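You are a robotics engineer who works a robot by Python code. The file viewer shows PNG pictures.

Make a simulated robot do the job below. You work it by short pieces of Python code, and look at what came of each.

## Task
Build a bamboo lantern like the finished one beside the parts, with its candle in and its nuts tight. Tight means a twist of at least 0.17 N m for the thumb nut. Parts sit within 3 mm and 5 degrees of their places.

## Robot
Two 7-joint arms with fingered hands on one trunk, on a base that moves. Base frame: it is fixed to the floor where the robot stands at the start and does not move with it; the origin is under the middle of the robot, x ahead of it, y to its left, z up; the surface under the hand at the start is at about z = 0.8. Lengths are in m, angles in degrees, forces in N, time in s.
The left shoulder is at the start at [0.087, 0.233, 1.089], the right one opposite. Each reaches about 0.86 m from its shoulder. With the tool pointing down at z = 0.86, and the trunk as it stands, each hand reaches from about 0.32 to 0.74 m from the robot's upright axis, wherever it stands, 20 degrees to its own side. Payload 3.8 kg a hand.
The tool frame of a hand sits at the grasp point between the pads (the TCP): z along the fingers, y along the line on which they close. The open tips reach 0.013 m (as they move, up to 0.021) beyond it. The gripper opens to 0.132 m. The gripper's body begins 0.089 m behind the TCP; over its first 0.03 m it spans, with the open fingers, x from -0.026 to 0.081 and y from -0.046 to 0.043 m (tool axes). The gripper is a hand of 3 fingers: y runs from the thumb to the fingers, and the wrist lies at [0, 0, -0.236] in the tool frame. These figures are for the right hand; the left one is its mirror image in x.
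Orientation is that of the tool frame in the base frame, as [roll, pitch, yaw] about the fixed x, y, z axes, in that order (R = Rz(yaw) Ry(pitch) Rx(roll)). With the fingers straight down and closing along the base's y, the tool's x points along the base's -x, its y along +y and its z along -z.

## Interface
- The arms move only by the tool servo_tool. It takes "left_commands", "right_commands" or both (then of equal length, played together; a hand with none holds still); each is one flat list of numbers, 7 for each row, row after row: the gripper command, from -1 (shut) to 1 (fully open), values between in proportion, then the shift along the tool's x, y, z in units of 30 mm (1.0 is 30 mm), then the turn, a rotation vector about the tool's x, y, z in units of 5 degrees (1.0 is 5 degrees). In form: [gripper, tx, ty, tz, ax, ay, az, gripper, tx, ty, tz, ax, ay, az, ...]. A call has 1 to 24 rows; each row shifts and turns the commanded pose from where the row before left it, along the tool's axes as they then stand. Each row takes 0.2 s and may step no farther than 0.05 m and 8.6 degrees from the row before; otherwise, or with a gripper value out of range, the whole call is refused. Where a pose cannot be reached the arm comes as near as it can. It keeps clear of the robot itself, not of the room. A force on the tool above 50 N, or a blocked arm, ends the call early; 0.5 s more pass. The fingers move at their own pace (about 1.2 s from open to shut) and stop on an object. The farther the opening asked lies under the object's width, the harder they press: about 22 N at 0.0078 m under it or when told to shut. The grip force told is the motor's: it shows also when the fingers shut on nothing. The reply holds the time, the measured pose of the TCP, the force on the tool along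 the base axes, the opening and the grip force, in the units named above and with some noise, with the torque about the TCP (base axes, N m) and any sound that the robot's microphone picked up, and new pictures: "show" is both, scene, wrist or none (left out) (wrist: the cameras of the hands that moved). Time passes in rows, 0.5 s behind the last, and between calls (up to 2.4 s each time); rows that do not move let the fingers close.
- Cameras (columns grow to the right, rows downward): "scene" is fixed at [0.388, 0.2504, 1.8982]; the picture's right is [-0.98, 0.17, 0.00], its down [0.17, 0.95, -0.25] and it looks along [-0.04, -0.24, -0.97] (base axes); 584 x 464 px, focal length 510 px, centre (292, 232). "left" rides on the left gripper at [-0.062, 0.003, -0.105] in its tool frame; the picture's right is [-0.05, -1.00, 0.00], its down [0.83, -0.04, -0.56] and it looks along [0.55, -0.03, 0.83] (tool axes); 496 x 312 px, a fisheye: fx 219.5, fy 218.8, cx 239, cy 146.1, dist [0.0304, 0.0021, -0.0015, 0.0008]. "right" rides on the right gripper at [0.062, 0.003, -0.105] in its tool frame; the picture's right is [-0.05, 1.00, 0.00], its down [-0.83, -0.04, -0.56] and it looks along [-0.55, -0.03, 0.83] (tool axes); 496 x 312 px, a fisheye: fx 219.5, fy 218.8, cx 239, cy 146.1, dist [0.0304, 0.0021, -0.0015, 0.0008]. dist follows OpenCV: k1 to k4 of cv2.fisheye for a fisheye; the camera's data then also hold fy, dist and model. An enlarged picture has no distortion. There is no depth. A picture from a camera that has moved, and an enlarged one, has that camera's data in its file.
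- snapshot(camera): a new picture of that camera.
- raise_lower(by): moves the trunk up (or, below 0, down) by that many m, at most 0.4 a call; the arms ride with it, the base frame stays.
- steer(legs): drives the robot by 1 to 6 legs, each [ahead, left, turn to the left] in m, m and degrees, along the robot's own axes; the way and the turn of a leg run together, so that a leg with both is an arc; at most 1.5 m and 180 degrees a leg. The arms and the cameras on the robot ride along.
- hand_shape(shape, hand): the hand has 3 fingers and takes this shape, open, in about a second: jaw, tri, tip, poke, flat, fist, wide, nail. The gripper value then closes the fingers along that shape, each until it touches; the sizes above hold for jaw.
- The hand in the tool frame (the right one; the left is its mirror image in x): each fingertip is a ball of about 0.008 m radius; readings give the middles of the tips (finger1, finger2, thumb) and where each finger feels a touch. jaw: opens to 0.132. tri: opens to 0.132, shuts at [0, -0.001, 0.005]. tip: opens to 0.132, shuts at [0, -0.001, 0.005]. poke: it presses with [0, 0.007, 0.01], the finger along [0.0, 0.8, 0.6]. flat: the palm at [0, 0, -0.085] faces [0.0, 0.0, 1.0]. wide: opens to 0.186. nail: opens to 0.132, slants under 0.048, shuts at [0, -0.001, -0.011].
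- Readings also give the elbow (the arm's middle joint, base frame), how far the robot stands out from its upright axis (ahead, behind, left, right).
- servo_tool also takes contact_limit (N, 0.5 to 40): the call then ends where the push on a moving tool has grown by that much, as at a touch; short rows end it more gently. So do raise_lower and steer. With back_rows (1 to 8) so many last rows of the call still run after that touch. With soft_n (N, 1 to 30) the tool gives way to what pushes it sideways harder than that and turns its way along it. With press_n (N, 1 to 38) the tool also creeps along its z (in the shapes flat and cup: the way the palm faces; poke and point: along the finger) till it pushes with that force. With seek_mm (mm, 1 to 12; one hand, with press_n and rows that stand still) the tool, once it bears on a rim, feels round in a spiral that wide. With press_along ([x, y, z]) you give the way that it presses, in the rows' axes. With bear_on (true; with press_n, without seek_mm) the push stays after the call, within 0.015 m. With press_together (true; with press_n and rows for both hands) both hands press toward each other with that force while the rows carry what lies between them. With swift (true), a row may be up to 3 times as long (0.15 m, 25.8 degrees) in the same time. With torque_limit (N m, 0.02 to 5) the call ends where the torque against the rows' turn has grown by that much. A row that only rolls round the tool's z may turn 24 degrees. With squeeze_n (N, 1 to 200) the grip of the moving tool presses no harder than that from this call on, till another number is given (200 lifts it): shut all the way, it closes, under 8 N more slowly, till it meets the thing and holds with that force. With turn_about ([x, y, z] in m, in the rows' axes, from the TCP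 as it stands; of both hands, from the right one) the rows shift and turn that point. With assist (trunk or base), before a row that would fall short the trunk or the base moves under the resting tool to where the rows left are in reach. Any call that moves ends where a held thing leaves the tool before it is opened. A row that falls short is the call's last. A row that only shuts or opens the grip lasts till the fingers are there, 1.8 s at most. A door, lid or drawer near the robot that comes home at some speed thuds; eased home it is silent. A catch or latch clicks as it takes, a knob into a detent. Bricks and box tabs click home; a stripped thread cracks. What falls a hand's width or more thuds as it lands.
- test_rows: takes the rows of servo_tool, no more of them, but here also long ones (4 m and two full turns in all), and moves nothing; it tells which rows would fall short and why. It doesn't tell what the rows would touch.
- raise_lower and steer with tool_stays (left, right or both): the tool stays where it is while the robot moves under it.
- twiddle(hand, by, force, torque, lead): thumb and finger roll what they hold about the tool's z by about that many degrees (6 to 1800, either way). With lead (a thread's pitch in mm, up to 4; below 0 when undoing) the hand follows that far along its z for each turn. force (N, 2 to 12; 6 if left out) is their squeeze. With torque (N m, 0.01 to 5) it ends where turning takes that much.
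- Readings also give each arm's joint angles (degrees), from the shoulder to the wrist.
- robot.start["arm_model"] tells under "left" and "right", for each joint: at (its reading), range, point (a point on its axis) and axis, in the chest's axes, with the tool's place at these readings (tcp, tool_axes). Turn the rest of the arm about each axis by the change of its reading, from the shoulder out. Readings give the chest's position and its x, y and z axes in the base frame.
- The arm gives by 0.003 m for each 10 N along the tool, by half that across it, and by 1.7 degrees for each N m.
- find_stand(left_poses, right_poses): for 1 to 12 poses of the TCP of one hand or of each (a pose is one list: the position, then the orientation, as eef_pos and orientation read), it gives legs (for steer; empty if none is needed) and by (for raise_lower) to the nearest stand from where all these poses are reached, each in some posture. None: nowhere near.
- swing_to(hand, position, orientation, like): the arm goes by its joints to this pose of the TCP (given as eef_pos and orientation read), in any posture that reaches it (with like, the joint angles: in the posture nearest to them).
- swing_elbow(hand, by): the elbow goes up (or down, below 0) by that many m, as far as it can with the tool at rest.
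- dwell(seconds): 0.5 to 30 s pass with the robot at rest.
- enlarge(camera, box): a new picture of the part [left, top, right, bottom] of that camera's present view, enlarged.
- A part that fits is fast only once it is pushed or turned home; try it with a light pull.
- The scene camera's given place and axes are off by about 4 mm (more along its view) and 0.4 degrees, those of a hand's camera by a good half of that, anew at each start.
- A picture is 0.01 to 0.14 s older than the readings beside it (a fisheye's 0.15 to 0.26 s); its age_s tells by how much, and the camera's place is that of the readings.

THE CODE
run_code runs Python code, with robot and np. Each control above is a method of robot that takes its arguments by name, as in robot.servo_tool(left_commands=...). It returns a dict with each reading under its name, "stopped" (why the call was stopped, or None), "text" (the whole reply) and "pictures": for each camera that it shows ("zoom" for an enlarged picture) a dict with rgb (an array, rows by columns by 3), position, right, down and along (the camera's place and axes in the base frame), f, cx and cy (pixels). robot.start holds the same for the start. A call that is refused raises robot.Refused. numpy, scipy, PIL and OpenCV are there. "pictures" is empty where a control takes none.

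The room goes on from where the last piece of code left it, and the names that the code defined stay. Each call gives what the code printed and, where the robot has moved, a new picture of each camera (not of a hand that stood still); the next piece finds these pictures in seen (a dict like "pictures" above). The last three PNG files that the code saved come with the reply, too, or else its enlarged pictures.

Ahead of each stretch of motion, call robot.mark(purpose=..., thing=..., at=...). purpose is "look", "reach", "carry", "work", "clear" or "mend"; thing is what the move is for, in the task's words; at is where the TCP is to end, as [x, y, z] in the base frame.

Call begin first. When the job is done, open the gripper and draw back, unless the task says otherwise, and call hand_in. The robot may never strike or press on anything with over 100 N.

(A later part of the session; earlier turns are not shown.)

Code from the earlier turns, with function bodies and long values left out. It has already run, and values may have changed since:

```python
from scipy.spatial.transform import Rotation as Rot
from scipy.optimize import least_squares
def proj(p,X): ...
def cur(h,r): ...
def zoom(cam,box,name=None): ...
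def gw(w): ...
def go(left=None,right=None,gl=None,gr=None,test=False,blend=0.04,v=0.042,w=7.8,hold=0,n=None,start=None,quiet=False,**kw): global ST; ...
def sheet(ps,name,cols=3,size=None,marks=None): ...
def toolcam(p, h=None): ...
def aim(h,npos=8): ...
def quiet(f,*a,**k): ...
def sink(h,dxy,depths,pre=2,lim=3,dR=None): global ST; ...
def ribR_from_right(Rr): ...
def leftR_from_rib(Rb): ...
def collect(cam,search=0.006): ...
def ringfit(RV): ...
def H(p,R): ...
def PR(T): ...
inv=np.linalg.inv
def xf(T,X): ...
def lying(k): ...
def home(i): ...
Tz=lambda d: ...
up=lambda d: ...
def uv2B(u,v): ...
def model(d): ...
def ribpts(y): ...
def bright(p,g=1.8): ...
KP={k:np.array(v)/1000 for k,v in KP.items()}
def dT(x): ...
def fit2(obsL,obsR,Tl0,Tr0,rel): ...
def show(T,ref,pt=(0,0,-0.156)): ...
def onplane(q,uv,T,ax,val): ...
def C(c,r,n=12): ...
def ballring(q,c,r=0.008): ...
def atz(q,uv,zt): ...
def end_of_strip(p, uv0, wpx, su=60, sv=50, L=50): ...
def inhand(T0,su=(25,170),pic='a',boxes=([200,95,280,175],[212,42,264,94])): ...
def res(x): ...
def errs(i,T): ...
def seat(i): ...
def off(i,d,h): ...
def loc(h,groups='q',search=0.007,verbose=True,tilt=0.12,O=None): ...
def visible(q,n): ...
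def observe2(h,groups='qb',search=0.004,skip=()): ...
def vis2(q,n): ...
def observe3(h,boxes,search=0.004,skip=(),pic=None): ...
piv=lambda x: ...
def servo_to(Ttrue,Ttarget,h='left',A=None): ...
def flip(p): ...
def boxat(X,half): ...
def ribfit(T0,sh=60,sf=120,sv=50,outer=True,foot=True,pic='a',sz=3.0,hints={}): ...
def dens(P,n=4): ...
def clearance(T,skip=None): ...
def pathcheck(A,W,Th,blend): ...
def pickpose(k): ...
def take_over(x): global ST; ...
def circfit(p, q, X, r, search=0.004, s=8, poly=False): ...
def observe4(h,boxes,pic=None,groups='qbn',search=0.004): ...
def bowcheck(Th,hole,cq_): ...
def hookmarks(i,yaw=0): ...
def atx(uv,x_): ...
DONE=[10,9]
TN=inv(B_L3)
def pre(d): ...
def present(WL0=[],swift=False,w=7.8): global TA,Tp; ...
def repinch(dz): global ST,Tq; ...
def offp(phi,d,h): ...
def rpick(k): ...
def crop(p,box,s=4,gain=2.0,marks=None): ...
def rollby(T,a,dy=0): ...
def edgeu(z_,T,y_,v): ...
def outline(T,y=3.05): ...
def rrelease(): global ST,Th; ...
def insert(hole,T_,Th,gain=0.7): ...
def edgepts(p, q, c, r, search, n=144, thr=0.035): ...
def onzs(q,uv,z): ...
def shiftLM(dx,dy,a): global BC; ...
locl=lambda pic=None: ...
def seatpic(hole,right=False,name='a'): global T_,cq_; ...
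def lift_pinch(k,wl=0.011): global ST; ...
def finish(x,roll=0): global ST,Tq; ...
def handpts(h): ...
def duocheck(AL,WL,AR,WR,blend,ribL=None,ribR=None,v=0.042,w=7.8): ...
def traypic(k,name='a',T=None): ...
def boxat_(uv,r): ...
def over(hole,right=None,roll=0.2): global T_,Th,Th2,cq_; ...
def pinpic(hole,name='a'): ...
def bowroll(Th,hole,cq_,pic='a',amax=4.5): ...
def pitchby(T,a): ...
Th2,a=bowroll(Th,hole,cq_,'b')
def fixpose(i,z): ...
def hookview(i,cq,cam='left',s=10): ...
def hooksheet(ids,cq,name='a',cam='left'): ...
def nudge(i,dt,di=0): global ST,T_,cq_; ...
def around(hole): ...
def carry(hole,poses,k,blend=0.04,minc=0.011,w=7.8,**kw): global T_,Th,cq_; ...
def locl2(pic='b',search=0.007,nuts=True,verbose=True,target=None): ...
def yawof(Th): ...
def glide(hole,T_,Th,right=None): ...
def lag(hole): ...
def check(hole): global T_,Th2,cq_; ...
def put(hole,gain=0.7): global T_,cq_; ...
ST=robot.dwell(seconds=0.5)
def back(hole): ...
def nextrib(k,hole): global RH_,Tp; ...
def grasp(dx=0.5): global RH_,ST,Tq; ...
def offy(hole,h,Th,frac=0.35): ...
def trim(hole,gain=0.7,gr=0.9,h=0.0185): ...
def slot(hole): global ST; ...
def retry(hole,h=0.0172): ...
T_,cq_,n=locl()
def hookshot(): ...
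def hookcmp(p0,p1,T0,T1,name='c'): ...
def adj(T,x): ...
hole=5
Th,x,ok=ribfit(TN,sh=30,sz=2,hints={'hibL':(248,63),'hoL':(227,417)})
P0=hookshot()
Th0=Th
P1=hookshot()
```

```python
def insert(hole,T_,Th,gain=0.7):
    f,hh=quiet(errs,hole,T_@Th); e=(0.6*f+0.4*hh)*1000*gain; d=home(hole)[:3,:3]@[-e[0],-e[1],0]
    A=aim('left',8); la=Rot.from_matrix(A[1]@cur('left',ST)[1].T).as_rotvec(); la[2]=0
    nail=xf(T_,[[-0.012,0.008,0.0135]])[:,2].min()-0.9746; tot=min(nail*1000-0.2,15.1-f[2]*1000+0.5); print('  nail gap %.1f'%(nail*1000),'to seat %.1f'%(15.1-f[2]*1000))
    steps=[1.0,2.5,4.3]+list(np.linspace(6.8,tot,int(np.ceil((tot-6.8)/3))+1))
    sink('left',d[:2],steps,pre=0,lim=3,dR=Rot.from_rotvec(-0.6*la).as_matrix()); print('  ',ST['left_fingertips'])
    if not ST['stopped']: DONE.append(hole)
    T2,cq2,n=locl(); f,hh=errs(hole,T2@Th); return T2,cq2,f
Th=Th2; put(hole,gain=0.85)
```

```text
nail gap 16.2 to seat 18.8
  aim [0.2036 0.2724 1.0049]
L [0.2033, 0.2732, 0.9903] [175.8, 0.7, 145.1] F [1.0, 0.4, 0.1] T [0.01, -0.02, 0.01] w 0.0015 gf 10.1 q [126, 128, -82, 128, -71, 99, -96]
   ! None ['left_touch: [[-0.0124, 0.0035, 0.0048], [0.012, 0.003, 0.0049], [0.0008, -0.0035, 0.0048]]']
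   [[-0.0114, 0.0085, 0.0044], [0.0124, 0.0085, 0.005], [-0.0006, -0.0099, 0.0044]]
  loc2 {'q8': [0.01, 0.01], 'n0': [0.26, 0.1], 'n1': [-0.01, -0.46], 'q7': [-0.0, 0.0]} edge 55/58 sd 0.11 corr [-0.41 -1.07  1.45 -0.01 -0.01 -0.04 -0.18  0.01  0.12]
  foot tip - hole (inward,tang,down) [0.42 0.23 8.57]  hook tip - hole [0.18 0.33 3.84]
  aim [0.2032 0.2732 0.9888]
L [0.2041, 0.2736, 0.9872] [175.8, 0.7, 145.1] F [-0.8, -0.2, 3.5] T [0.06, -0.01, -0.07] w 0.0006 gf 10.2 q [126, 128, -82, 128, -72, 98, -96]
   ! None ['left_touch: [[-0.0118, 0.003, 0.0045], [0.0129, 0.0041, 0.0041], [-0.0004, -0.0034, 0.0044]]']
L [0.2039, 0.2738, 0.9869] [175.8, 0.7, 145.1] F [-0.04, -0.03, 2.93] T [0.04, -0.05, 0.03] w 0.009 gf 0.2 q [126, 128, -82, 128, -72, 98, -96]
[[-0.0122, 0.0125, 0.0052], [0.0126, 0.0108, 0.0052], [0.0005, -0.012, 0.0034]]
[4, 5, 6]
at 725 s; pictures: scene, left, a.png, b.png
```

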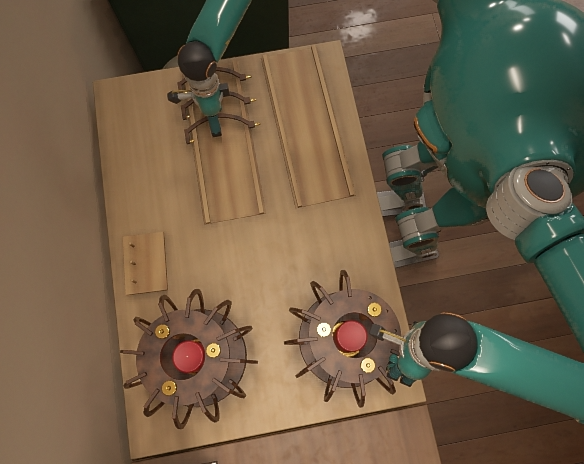

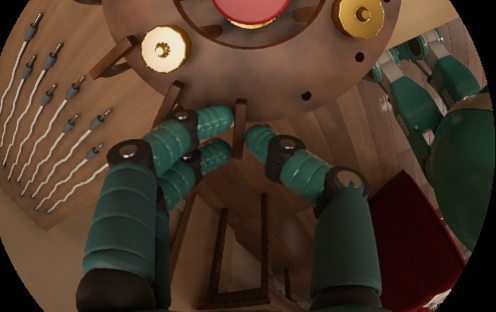

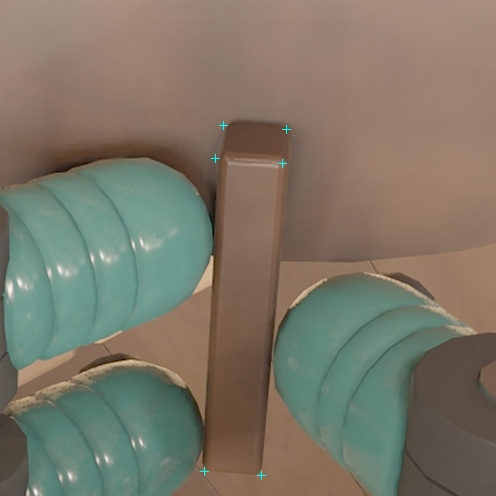

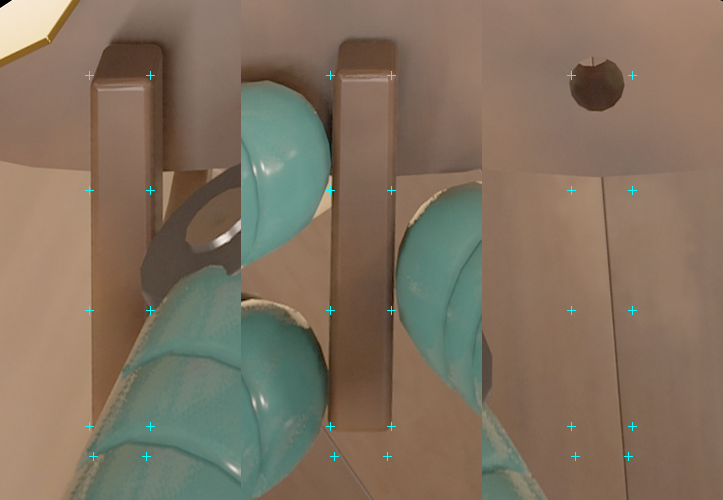

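```python
def put(hole,gain=0.7):
    global T_,cq_
    T_,cq_,f=insert(hole,T_,Th,gain)
    if f[2]>0.007 and not ST['stopped']: slot(hole); return True
    if DONE[-1]==hole: DONE.pop()
    seatpic(hole); return False
print(DONE); print(nextrib(3,5))
```

```text
[10, 9, 2, 1, 0, 11, 3, 4, 5]
L [0.2027, 0.2742, 1.0335] [175.9, 0.7, 145.1] F [0.0, -0.7, -0.2] T [0.03, -0.01, 0.0] w 0.0237 gf 0.1 q [130, 125, -77, 123, -68, 107, -95]
R [0.4724, -0.3244, 0.806] [179.8, -0.1, 0.1] F [0.5, -1.3, 0.5] T [-0.02, 0.02, 0.02] w 0.0046 gf 9.3 q [121, 52, -103, 78, -73, 70, -43]
   ! None ['right_touch: [[0.0107, 0.0031, -0.0112], [-0.0096, 0.004, -0.0114], [-0.0005, -0.0047, -0.0119]]']
[[0.0115, 0.0081, -0.0105], [-0.0119, 0.0099, -0.0116], [-0.0002, -0.0117, -0.0132]]
[4, 5, 6]
  duo {'hands': [533, 524, 505, 469, 424, 384, 350, 315, 281, 250, 223, 198, 158, 123, 90, 58, 45], 'rib': [582, 565, 530, 496, 459, 425, 383, 334, 288, 246, 207, 169, 134, 94, 50, 24, 19]}
  lowest point of left hand 1.007
19 rows: ['every row is in reach']
L [0.3491, -0.0101, 1.0376] [139.3, 1.9, -33.9] F [-0.09, -0.33, -0.24] T [-0.02, 0.02, 0.0] w 0.0237 gf 0.0 q [131, 75, -93, 86, -29, 90, 95]
R [0.3488, -0.0694, 0.9515] [-179.7, -51.9, 55.0] F [-0.23, 0.1, -0.15] T [-0.01, -0.01, -0.02] w 0.0046 gf 8.9 q [127, 54, -92, 127, -132, 42, -18]
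   ! None ['right_touch: [[0.011, 0.0026, -0.0117], [-0.0105, 0.0034, -0.0111], [-0.0002, -0.0052, -0.0115]]']
   err left [ 0.8 -0.1  0.3] [0.15 0.17 0.04] rows 19
   err right [-1.2  0.6  1.5] [0.02 0.21 0.24] rows 19
   hibL [260. 120.] w 56/55 sc 36;   hoL [254. 428.] w 52/50 sc 44;   fibL [254. 242.] w 36/34 sc 44;
   -> d [-1.69  1.09 -1.7  -0.14  2.23 -2.5 ] foot tip [[-5.  -1.3 -1.9]]
   hibL [248.  96.] w 56/56 sc 36;   hoL [242. 404.] w 52/50 sc 44;   fibL [247. 266.] w 36/34 sc 44;
   -> d [-0.13 -0.02  0.31 -0.04  0.06 -0.03] foot tip [[-0.1 -0.1  0.3]]
True
at 732 s; pictures: scene, right, left, b.png, a.png
```

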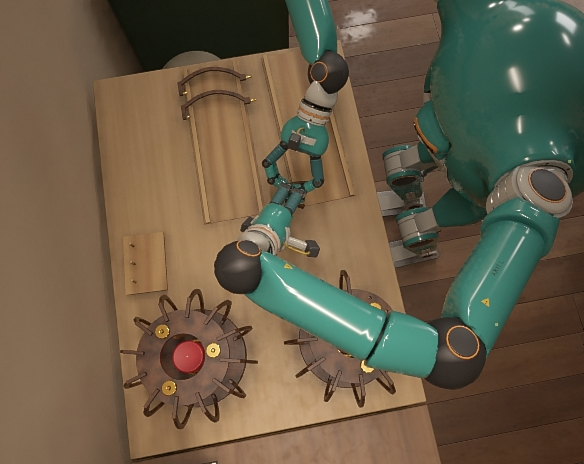

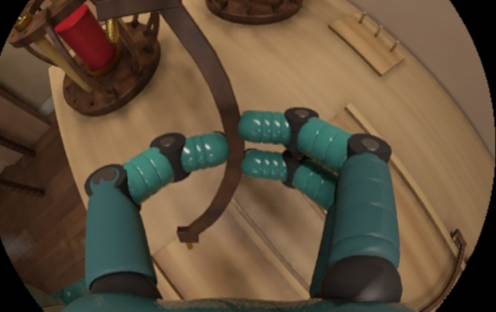

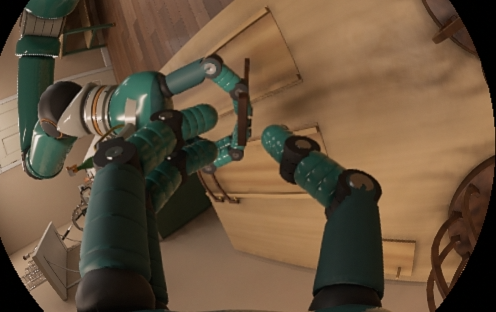

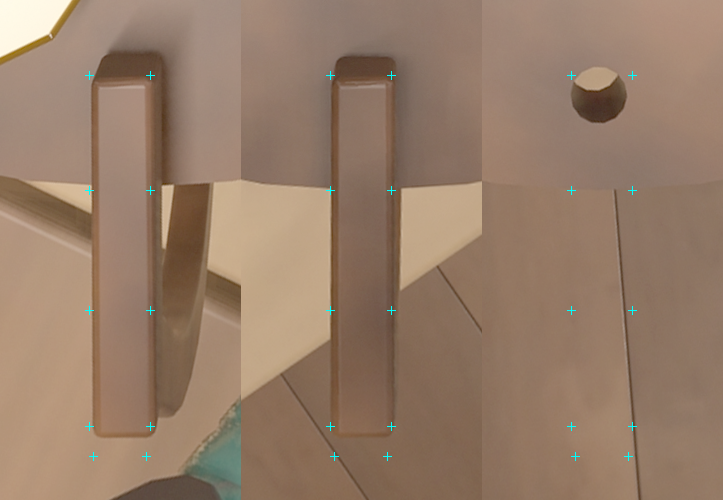

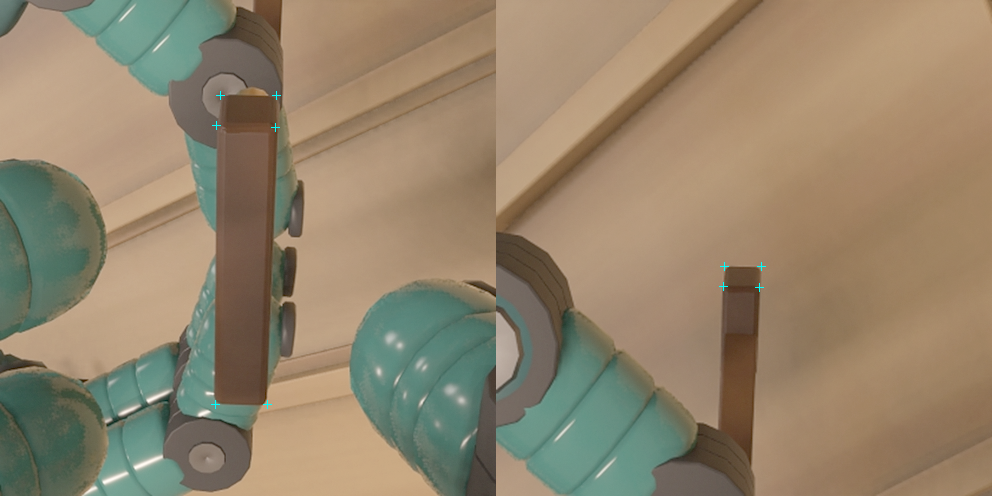

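```python
ok=grasp(0.5); print(ok, ST['left_fingertips'])
```

```text
hibL [260.  66.] w 67/64 sc 35;   hoL [236. 420.] w 61/57 sc 44;   fibL [248. 254.] w 39/37 sc 44;
   -> d [ 1.17  0.18 -1.02 -0.16  0.15  0.02] foot tip [[-1.6 -0.6 -1.1]]
L [0.3433, -0.0227, 1.0203] [139.5, 4.7, -33.3] F [-0.09, -0.05, -0.12] T [0.02, 0.0, -0.01] w 0.0034 gf 10.4 q [130, 74, -94, 87, -30, 88, 98]
   ! None ['left_touch: [[-0.0105, 0.003, 0.0038], [0.0116, 0.0038, 0.0046], [-0.0002, -0.0028, 0.0034]]', 'right_touch: [[0.011, 0.0024, -0.0123], [-0.0099, 0.0033, -0.0108], [0.0005, -0.0057, -0.0122]]']
   hibL [244.  68.] w 65/64 sc 32;   hoL [220. 426.] w 58/57 sc 38;   fibL [260. 250.] w 40/37 sc 43;
   -> d [ 1.56 -1.31 -2.73 -1.45  0.41 -0.14] foot tip [[-2.8 -2.9 -2.9]]
True [[-0.0115, 0.0078, 0.0047], [0.0131, 0.0096, 0.005], [0.0002, -0.0102, 0.0042]]
at 736 s; pictures: scene, left, a.png
```

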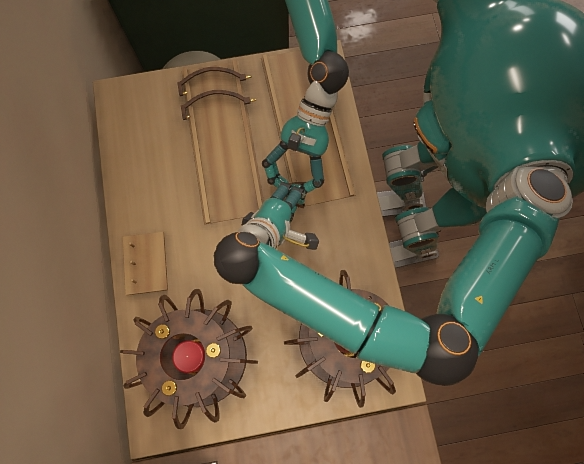

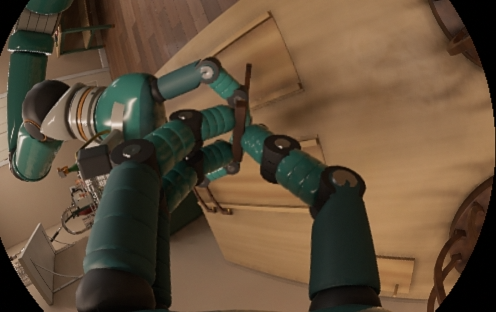

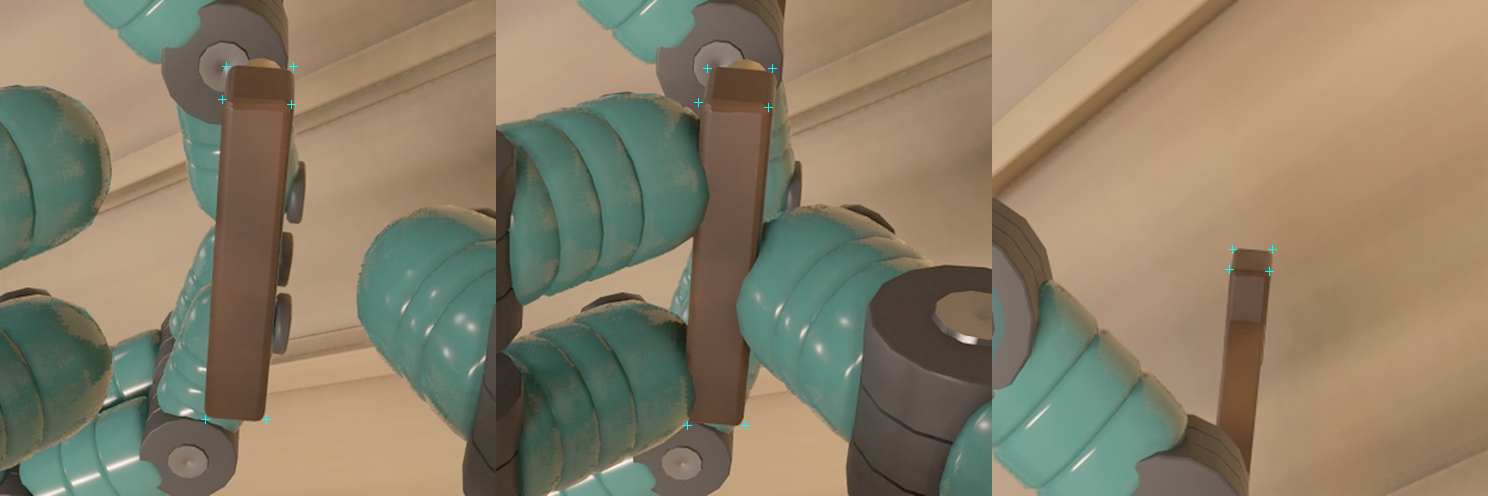

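```python
def ribfit(T0,sh=60,sf=120,sv=50,outer=True,foot=True,pic='a',sz=3.0,hints={},Tprev=None):
    zh=zoom('left',boxat(xf(T0,[KP['hibL'],KP['hoR']]),42)); zf=zoom('left',boxat(xf(T0,[KP['fibL'],KP['fibR']]),30)); ob=[]; mk=[[],[]]; ok=True
    items=[(0,zh,'hibL','hibR',sh,False)]+([(0,zh,'hoL','hoR',sh,True)] if outer else [])+([(1,zf,'fibL','fibR',sf,False)] if foot else [])
    for k,z_,a_,b_,s_,fl in items:
        near=Tprev is not None and k==0
        uv=proj(toolcam(z_),xf(Tprev if near else T0,[KP[a_],KP[b_]])); w=np.linalg.norm(uv[1]-uv[0]); c=np.array(hints.get(a_,uv.mean(0)),float); N=z_['rgb'].shape[0]
        s1,s2=(8,8) if a_ in hints else (18,12) if near else (s_,sv)
        if fl: l,r,sc=end_of_strip(flip(z_),N-c,w,su=s1,sv=s2,L=40); l,r=N-r,N-l
        else: l,r,sc=end_of_strip(z_,c,w+2,su=s1,sv=s2,L=45)
        ob.append((z_,(KP[a_]+KP[b_])/2,(l+r)/2)); mk[k]+=[l,r]; print('  ',a_,((l+r)/2).round(0),'w %d/%d sc %.0f'%(r[0]-l[0],w,sc),end=';'); ok&=sc>(15 if near else 26)
    mk_=lambda x:T0@H([0,0,-0.156],np.eye(3))@dT(x)@H([0,0,0.156],np.eye(3))
    s=least_squares(lambda x:np.r_[np.concatenate([proj(toolcam(z_),xf(mk_(x),X))[0]-uv for z_,X,uv in ob]),x[2]/sz,x[3:]/3],np.zeros(6)); T=mk_(s.x)
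    print('\n   -> d',s.x.round(2),'foot tip',((xf(T,KP['fp'])-xf(T0,KP['fp']))*1000).round(1))
    Mh=xf(T,[KP[n] for n in ('hitL','hitR','fitL','fitR')])
    ribfit.pics=[bright(zh),bright(zf)]; ribfit.marks=[np.vstack(mk[0]+[proj(toolcam(zh),Mh[:2])]),np.vstack(mk[1]+[proj(toolcam(zf),Mh[2:])])]
    if pic: sheet(ribfit.pics,pic,marks=ribfit.marks)
    return T,s.x,ok
def carry(hole,poses,k,blend=0.04,minc=0.011,w=7.8,WR=None,**kw):
    global Th,T_,cq_,P0,Th0
    AL=aim('left',4); AR=aim('right',4); W=[PR(T@inv(Th)) for T in poses]
    if min(pathcheck(AL,W,Th,blend).values())<minc: print('TOO NEAR'); return False
    if k is not None: pk=pickpose(k); WR=[PR(up(0.05)@pk),PR(up(0.018)@pk),PR(pk)]
    if WR and quiet(duocheck,AL,W,AR,WR,blend,ribL=Th,w=w)<0.02: print('HANDS NEAR'); return False
    a=dict(left=W,right=WR,gr=gw(0.024),blend=blend,start={'left':AL,'right':AR},hold=2,w=w)
    if not go(test=True,**a): return False
    robot.mark(purpose='carry',thing='rib',at=[float(c) for c in W[-1][0]])
    go(**a,**kw)
    Th,x,ok=ribfit(TN,sh=30,sz=2,Tprev=Th); P0=hookshot(); Th0=Th
    T_,cq_,n=locl2(pic=None,search=0.007); errs(hole,T_@Th); return ok
hole=6
if rrelease(): print(carry(6,around(6),4,w=9.5,swift=True))
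```

```text
L [0.3435, -0.0226, 1.0204] [139.5, 4.7, -33.3] F [-0.1, 0.9, 0.7] T [0.0, 0.01, -0.01] w 0.0032 gf 10.1 q [131, 74, -94, 87, -30, 88, 98]
   ! None ['left_touch: [[-0.0108, 0.0029, 0.0042], [0.0114, 0.0043, 0.0062], [-0.0003, -0.0031, 0.0035]]']
   hibL [243.  68.] w 67/64 sc 35;   hoL [220. 422.] w 59/57 sc 41;   fibL [275. 250.] w 41/37 sc 41;
   -> d [ 1.36 -1.38 -2.   -2.37  0.42 -0.33] foot tip [[-2.6 -5.6 -2.4]]
  clear mm {'ring': 26, 'base': 23, 'core': 33, 'model': 147, 'table': 12, 'ribs': 27}
22 rows: ['every row is in reach']
L [0.1528, 0.2322, 1.0097] [174.7, -0.4, 175.7] F [0.11, -0.09, 0.16] T [-0.01, -0.04, 0.01] w 0.0034 gf 10.1 q [139, 128, -81, 137, -64, 110, -52]
R [0.4709, -0.3877, 0.8059] [-180.0, 0.1, 0.0] F [-0.02, 0.28, -0.3] T [-0.01, -0.01, -0.02] w 0.0246 gf 0.1 q [122, 59, -108, 80, -71, 67, -50]
   ! None ['left_touch: [[-0.0105, 0.0031, 0.0052], [0.0129, 0.0039, 0.0039], [-0.0004, -0.003, 0.0036]]']
   err left [1.2 0.6 0.6] [0.04 0.06 0.08] rows 22
   err right [ 0.8 -0.   0.7] [0.   0.1  0.06] rows 22
   hibL [242.  66.] w 64/65 sc 31;   hoL [224. 422.] w 54/58 sc 25;   fibL [259. 254.] w 41/37 sc 44;
   -> d [ 1.48 -1.29 -1.89 -1.39  0.13 -0.99] foot tip [[-1.9 -2.8 -2.1]]
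  loc2 {'q8': [0.01, -0.01], 'q9': [-0.01, 0.03], 'n0': [0.07, 0.0], 'q7': [0.02, -0.01]} edge 97/97 sd 0.07 corr [ 0.19 -0.96 -0.88 -0.02 -0.    0.4  -0.18 -0.07  0.15]
  foot tip - hole (inward,tang,down) [-37.53  -1.95 -10.62]  hook tip - hole [-36.76   0.28 -15.22]
True
at 743 s; pictures: scene, right, left, a.png
```

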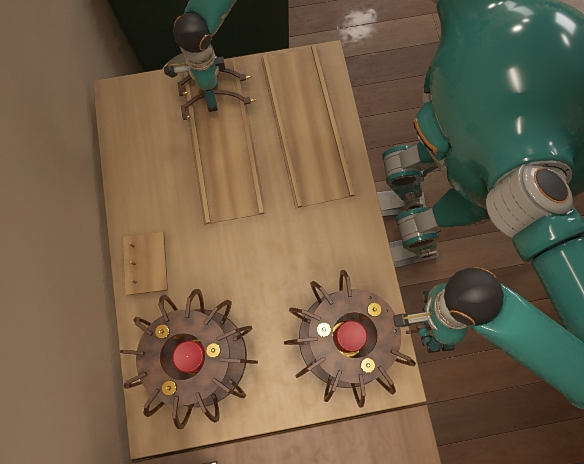

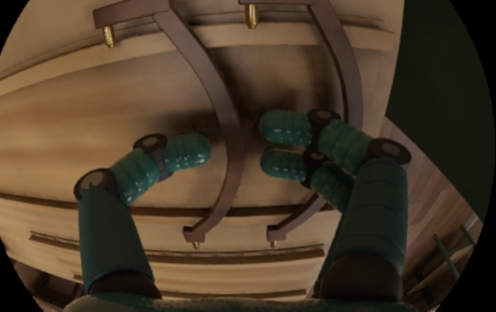

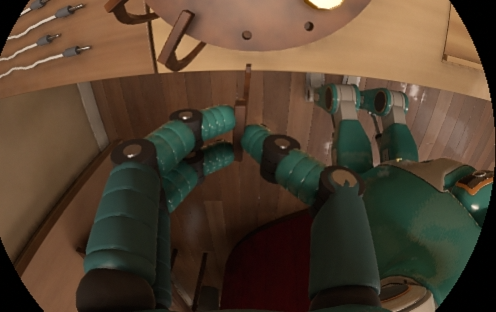

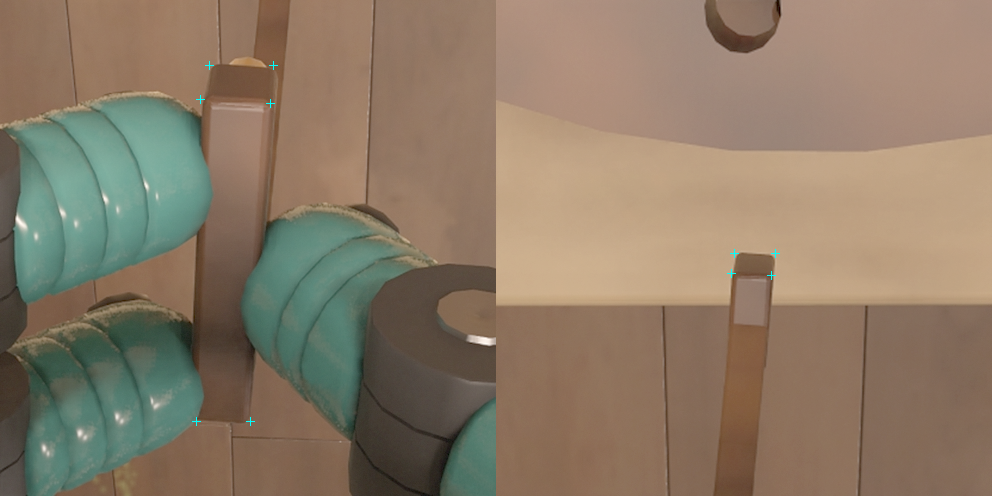

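```python
glide(hole,T_,Th); check(hole); P1=hookshot(); hookcmp(P0,P1,Th0,Th2)
```

```text
L [0.1889, 0.2295, 1.0032] [175.2, -0.3, 174.9] F [0.37, -0.02, -0.53] T [0.03, 0.0, -0.02] w 0.0034 gf 10.0 q [129, 122, -77, 133, -66, 105, -54]
   ! None ['left_touch: [[-0.012, 0.0028, 0.0057], [0.0117, 0.0048, 0.0035], [0.0002, -0.0035, 0.0048]]']
   err left [0.8 0.  0.3] [0.42 0.25 0.18] rows 8
  loc2 {'n1': [-0.16, -0.39], 'q9': [-0.0, 0.05], 'q8': [-0.03, -0.02], 'n0': [0.2, -0.1], 'q7': [0.03, -0.01]} edge 82/85 sd 0.07 corr [-1.14  0.33 -1.61 -0.02  0.02  0.63 -0.05 -0.03  0.25]
  foot tip - hole (inward,tang,down) [-0.39  0.24 -4.28]  hook tip - hole [-0.27  1.3  -8.96]
  bow edge 262 214 side -3.05 grad -2.420 lens 214 272 pred 265 roll 0.16 True
  foot tip - hole (inward,tang,down) [-0.4  -0.24 -4.29]  hook tip - hole [-0.27  1.26 -8.96]
  lag deg [-0.42  0.28  0.19] -> foot (inward,tang) [0.9 1.3]
  edges [(24.8, 0.086), (28.8, 0.023), (35.3, -0.258), (83.3, 0.125), (90.3, 0.165), (95.2, -0.099), (97.8, 0.187), (101.8, -0.097)]
  edges [(17.1, 0.013), (19.0, 0.021), (23.3, 0.255), (32.2, 0.021), (35.8, -0.137), (83.2, 0.14), (90.1, 0.159), (95.2, -0.1), (97.8, 0.201), (101.8, -0.095)]
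at 744 s; pictures: scene, left, a.png, b.png, c.png
```

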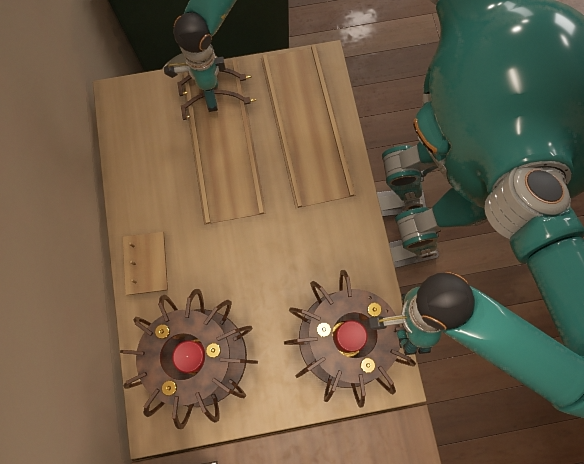

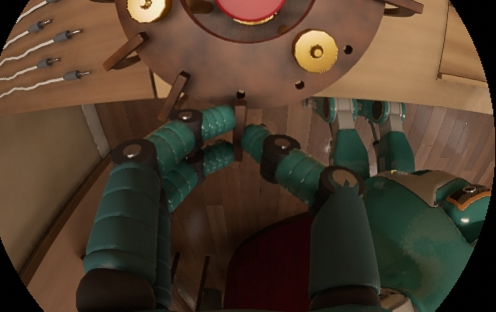

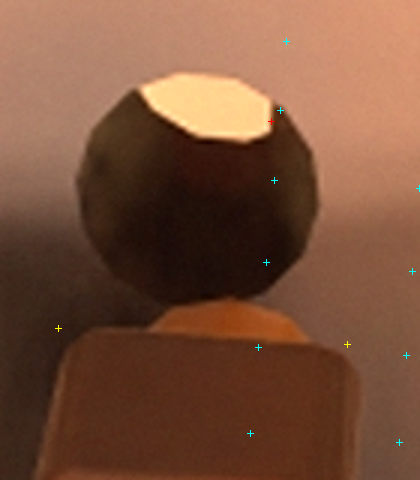

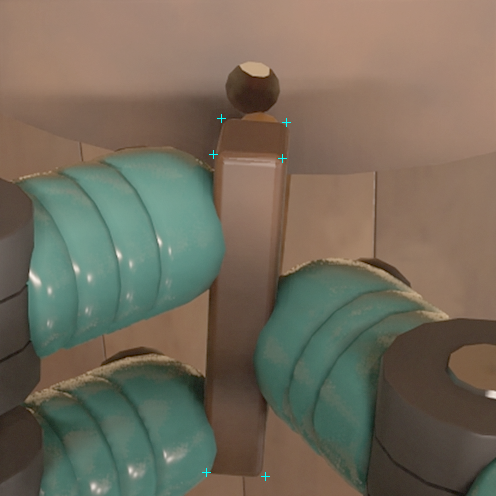

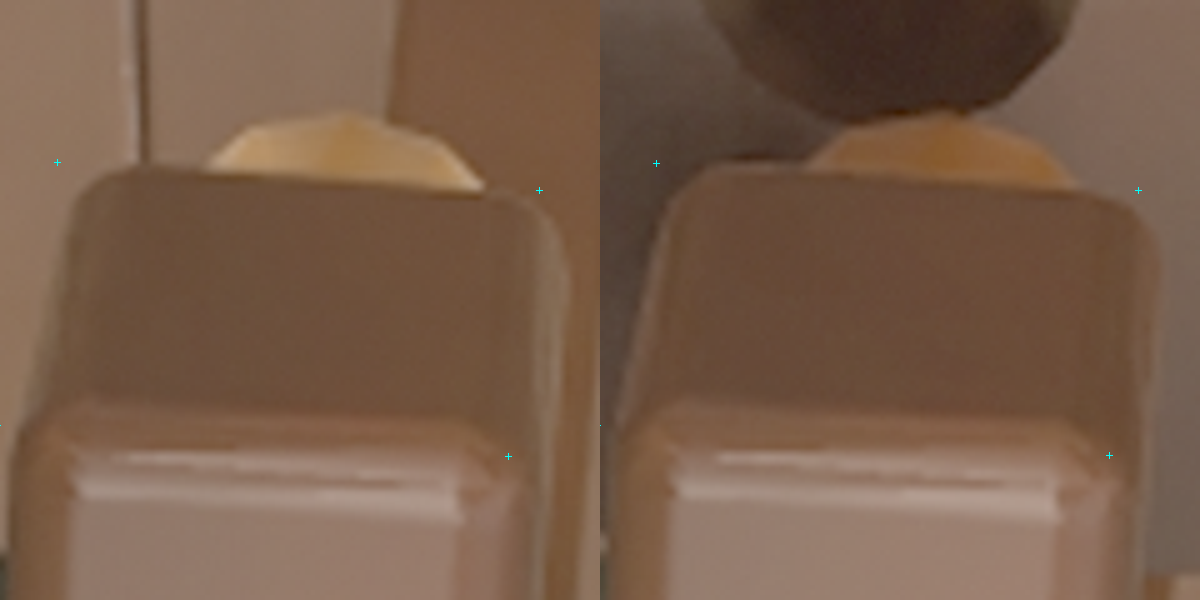

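```python
Th=Th2; put(hole,gain=1.0)
```

```text
nail gap 15.2 to seat 19.4
  aim [0.1881 0.2295 1.0029]
L [0.189, 0.2298, 0.9909] [175.2, -0.2, 174.9] F [-0.4, 1.1, 0.1] T [-0.03, -0.01, 0.0] w 0.0034 gf 10.1 q [128, 123, -78, 134, -67, 102, -54]
   ! stopped in row 7 (left hand): the force on the tool changed by as much as was asked; the commanded pose now lies on the row's line, as far along as the tool got ['left_touch: [[-0.0122, 0.004, 0.0051], [0.0113, 0.0032, 0.004], [-0.0002, -0.003, 0.0033]]', "stopped in row 7 (left hand): the force on the tool changed by as much as was asked; the commanded pose now lies on the row's line, as far along as the tool got"]
   [[-0.012, 0.0097, 0.0054], [0.0119, 0.0087, 0.005], [0.0002, -0.0102, 0.0042]]
  loc2 {'n1': [-0.2, -0.35], 'q9': [0.0, 0.01], 'q8': [-0.04, 0.05], 'n0': [0.21, 0.04], 'q7': [0.04, -0.06]} edge 53/56 sd 0.12 corr [-0.31 -0.48 -1.51 -0.02  0.03  0.56 -0.04  0.05  0.29]
  foot tip - hole (inward,tang,down) [-0.03 -0.91  8.4 ]  hook tip - hole [-0.12  0.53  3.71]
at 746 s; pictures: scene, left, a.png
```

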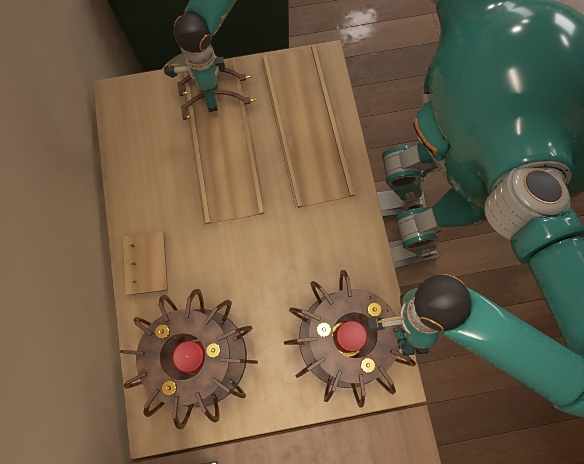

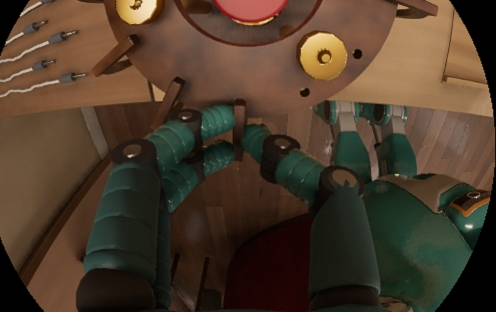

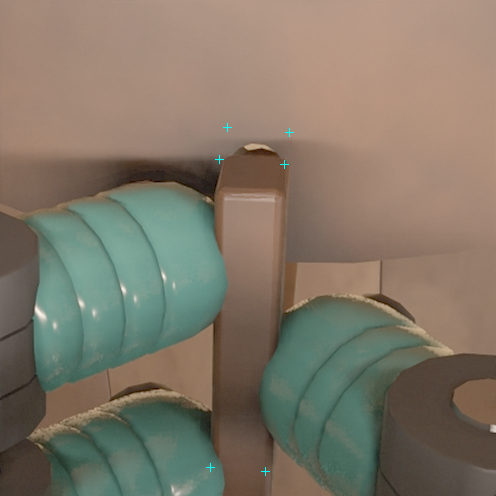

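```python
DONE.append(hole)
sink('left',[0,0],[1.2,2.3],pre=0,lim=3); slot(hole)
```

```text
aim [0.1884 0.2301 0.9915]
L [0.1888, 0.2304, 0.9877] [175.2, -0.2, 174.9] F [0.4, 0.8, 0.6] T [-0.01, 0.0, 0.0] w 0.0034 gf 9.8 q [128, 123, -78, 134, -67, 102, -55]
   ! None ['left_touch: [[-0.0115, 0.004, 0.0041], [0.0111, 0.0033, 0.0036], [-0.0001, -0.0027, 0.0039]]']
L [0.1889, 0.2303, 0.9877] [175.2, -0.2, 174.9] F [-0.02, 0.3, 0.03] T [0.0, 0.01, 0.0] w 0.0075 gf 0.1 q [128, 123, -78, 134, -67, 102, -55]
[[-0.0126, 0.0117, 0.0054], [0.0118, 0.0114, 0.0056], [0.0002, -0.0131, 0.0039]]
[5, 6, 7]
at 749 s; pictures: scene, left, a.png, b.png
```

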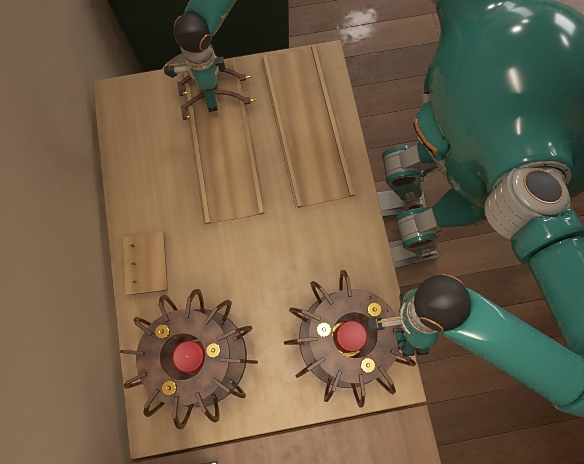

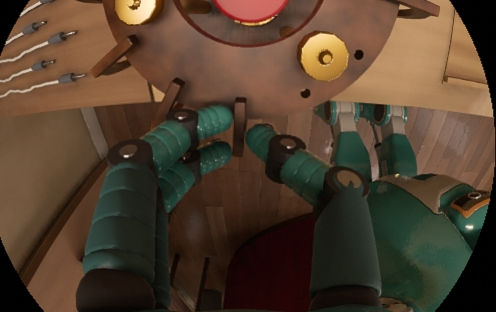

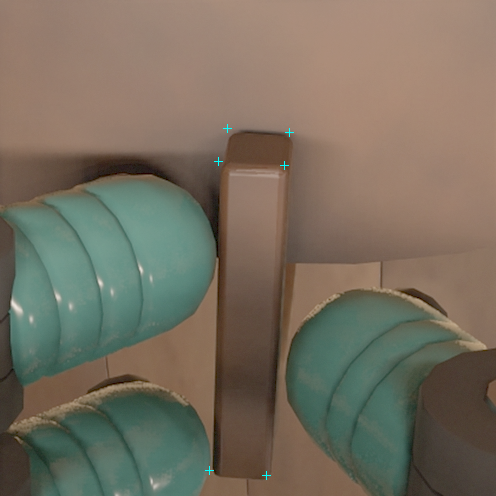

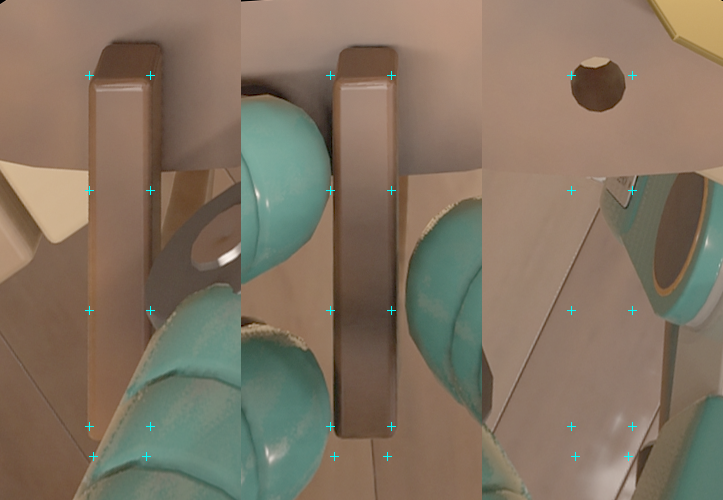

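```python
print(DONE); print(nextrib(4,6))
```

```text
[10, 9, 2, 1, 0, 11, 3, 4, 5, 6]
L [0.1875, 0.229, 1.0366] [175.2, -0.2, 174.9] F [0.5, -0.2, -0.2] T [0.02, 0.0, 0.03] w 0.0235 gf 0.0 q [130, 121, -71, 129, -62, 110, -54]
R [0.4709, -0.3877, 0.8059] [-180.0, 0.1, 0.0] F [-0.1, -1.2, -0.5] T [0.03, 0.05, -0.01] w 0.005 gf 9.1 q [123, 59, -108, 81, -71, 68, -50]
   ! None ['right_touch: [[0.0113, 0.0022, -0.011], [-0.0099, 0.004, -0.0108], [0.0012, -0.006, -0.0121]]']
[[0.0116, 0.0093, -0.0098], [-0.0118, 0.0092, -0.0103], [0.0001, -0.0119, -0.0134]]
[5, 6, 7]
  duo {'hands': [564, 549, 511, 463, 420, 380, 339, 300, 263, 228, 181, 138, 102, 62, 46], 'rib': [591, 573, 534, 495, 457, 408, 355, 306, 256, 208, 163, 113, 59, 25, 19]}
  lowest point of left hand 1.007
17 rows: ['every row is in reach']
L [0.3491, -0.0098, 1.0362] [139.4, 2.0, -33.9] F [0.52, -0.05, 0.24] T [0.0, 0.01, 0.0] w 0.0235 gf 0.1 q [128, 76, -86, 86, -32, 92, 98]
R [0.3485, -0.0691, 0.9496] [179.8, -52.2, 55.2] F [-0.24, -0.21, 0.21] T [-0.02, -0.01, 0.0] w 0.0045 gf 9.1 q [129, 54, -93, 127, -133, 42, -16]
   ! None ['right_touch: [[0.0111, 0.0035, -0.0107], [-0.0101, 0.0045, -0.0105], [0.001, -0.0062, -0.0119]]']
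   err left [ 0.8  0.2 -1.1] [0.29 0.19 0.03] rows 17
   err right [-1.5  0.9 -0.4] [ 0.09 -0.22  0.04] rows 17
   hibL [290.  86.] w 59/55 sc 37;   hoL [269. 400.] w 53/50 sc 41;   fibL [278. 252.] w 37/34 sc 44;
   -> d [ 1.39  3.31 -0.45 -0.71  0.52 -0.57] foot tip [[-2.9 -5.4 -0.8]]
   hibL [259. 100.] w 59/56 sc 37;   hoL [238. 412.] w 52/51 sc 41;   fibL [240. 262.] w 36/34 sc 44;
   -> d [-0.14 -0.02  0.2  -0.04  0.03 -0.  ] foot tip [[ 0.  -0.1  0.2]]
True
at 755 s; pictures: scene, right, left, b.png, a.png
```

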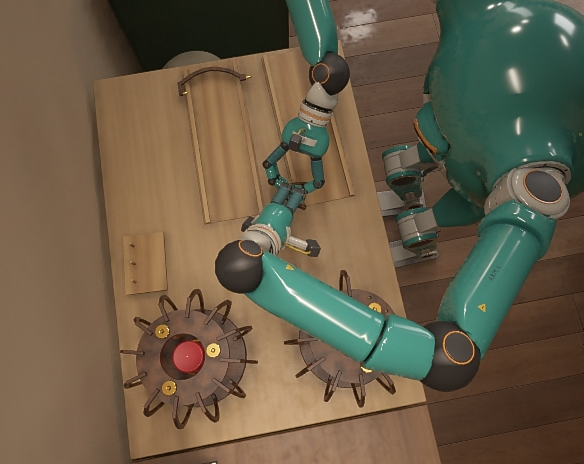

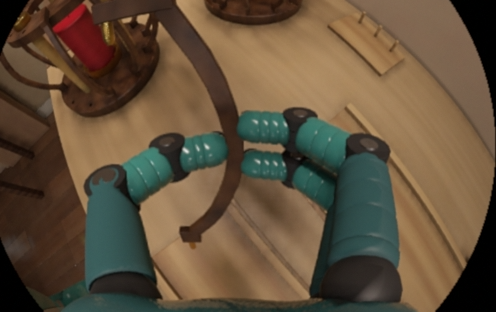

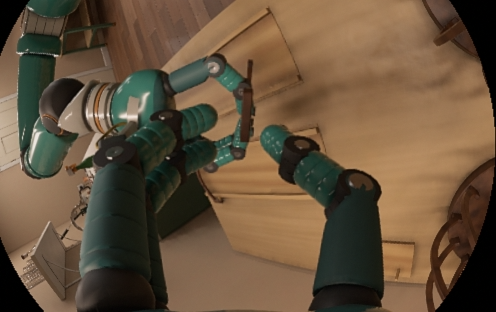

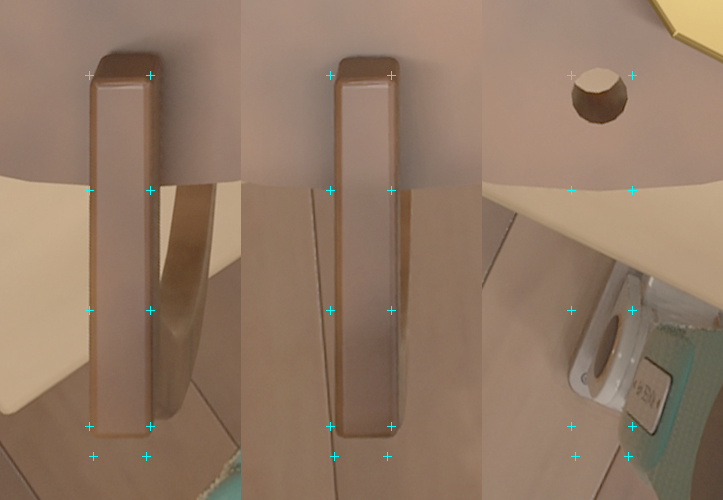

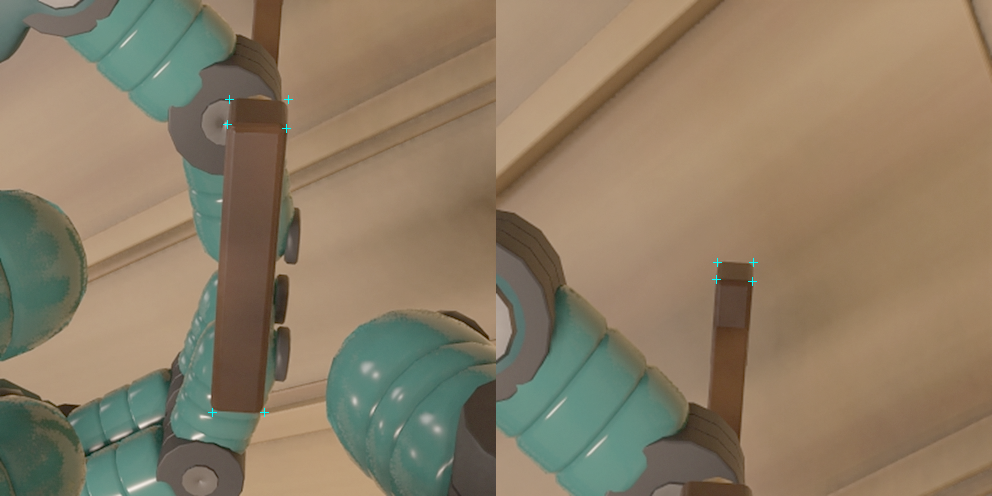

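```python
ok=grasp(0.5); print(ok, ST['left_fingertips'])
```

```text
hibL [255.  74.] w 66/64 sc 33;   hoL [235. 424.] w 59/57 sc 40;   fibL [247. 254.] w 39/37 sc 44;
   -> d [ 0.13 -0.04 -0.43 -0.24  0.42 -0.47] foot tip [[-1.4 -0.6 -0.5]]
L [0.3406, -0.0184, 1.02] [139.9, 2.2, -33.9] F [0.06, 0.11, -0.02] T [0.01, -0.01, 0.0] w 0.0033 gf 10.1 q [126, 76, -87, 90, -33, 88, 99]
   ! None ['left_touch: [[-0.0123, 0.0038, 0.0045], [0.0105, 0.0038, 0.0044], [0.0004, -0.002, 0.0042]]', 'right_touch: [[0.0116, 0.0034, -0.0102], [-0.0091, 0.0033, -0.011], [0.0, -0.0057, -0.0122]]']
   hibL [239.  84.] w 63/64 sc 32;   hoL [222. 430.] w 61/57 sc 36;   fibL [249. 244.] w 39/37 sc 44;
   -> d [-0.7  -1.44 -0.72 -0.83  1.32 -0.87] foot tip [[-3.3 -1.  -0.8]]
True [[-0.0122, 0.0104, 0.0049], [0.0125, 0.0106, 0.0046], [-0.0001, -0.0092, 0.0047]]
at 759 s; pictures: scene, left, a.png
```

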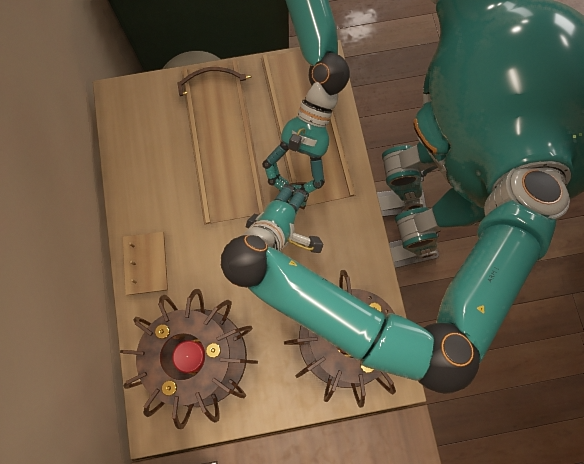

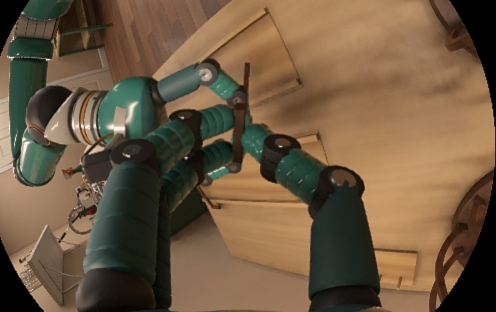

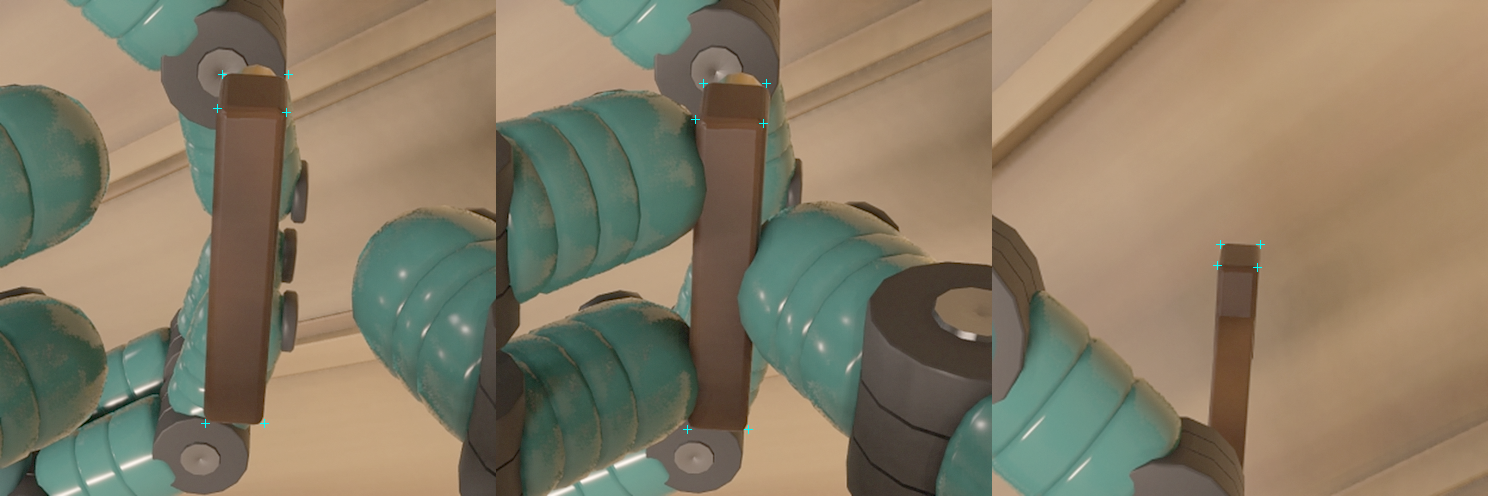

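```python
hole=7
if rrelease(): print(carry(7,[offp(-62,0.095,0.032),offp(-98,0.068,0.029),offp(-128,0.05,0.027),off(7,0.036,0.026)],5,w=7.8))
```

```text
L [0.3405, -0.0184, 1.02] [139.9, 2.2, -34.0] F [-0.3, 0.2, 0.0] T [0.02, 0.02, -0.04] w 0.0024 gf 10.2 q [126, 76, -87, 90, -33, 88, 98]
   ! None ['left_touch: [[-0.012, 0.0041, 0.0046], [0.0108, 0.0038, 0.0046], [-0.0007, -0.0021, 0.0046]]']
   hibL [236.  86.] w 69/64 sc 37;   hoL [218. 432.] w 58/57 sc 40;   fibL [263. 246.] w 41/37 sc 43;
   -> d [-0.82 -1.78 -0.96 -1.81  1.38 -0.88] foot tip [[-3.3 -3.5 -1.3]]
  clear mm {'ring': 28, 'base': 26, 'core': 37, 'model': 147, 'table': 12, 'ribs': 29}
22 rows: ['every row is in reach']
L [0.1666, 0.1691, 1.0118] [175.4, -1.3, -155.0] F [-0.11, 0.13, -0.07] T [0.02, 0.03, -0.03] w 0.0024 gf 10.6 q [132, 115, -74, 138, -56, 105, -9]
R [0.4689, -0.4499, 0.806] [179.8, 0.1, 0.0] F [-0.16, 0.21, -0.47] T [0.02, 0.0, -0.04] w 0.0249 gf 0.0 q [123, 65, -111, 80, -69, 67, -57]
   ! None ['left_touch: [[-0.0111, 0.0044, 0.0047], [0.0114, 0.0045, 0.005], [0.0002, -0.0024, 0.0038]]']
   err left [-0.3  0.1  1.7] [-0.04 -0.05 -0.07] rows 22
   err right [-1.2  0.1  0.8] [-0.2   0.1  -0.13] rows 22
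   hibL [235.  84.] w 70/64 sc 36;   hoL [222. 432.] w 53/57 sc 34;   fibL [247. 250.] w 41/37 sc 44;
   -> d [-0.57 -1.62 -1.16 -0.84  1.02 -1.55] foot tip [[-2.5 -0.8 -1.2]]
  loc2 {'q9': [-0.0, 0.03], 'n0': [0.13, -0.15], 'q8': [0.02, -0.01]} edge 93/95 sd 0.06 corr [-0.22 -1.63 -0.63 -0.01 -0.    0.33 -0.16 -0.17  0.13]
  foot tip - hole (inward,tang,down) [-38.43  -1.34 -11.16]  hook tip - hole [-37.6    1.09 -15.74]
True
at 766 s; pictures: scene, right, left, a.png
```

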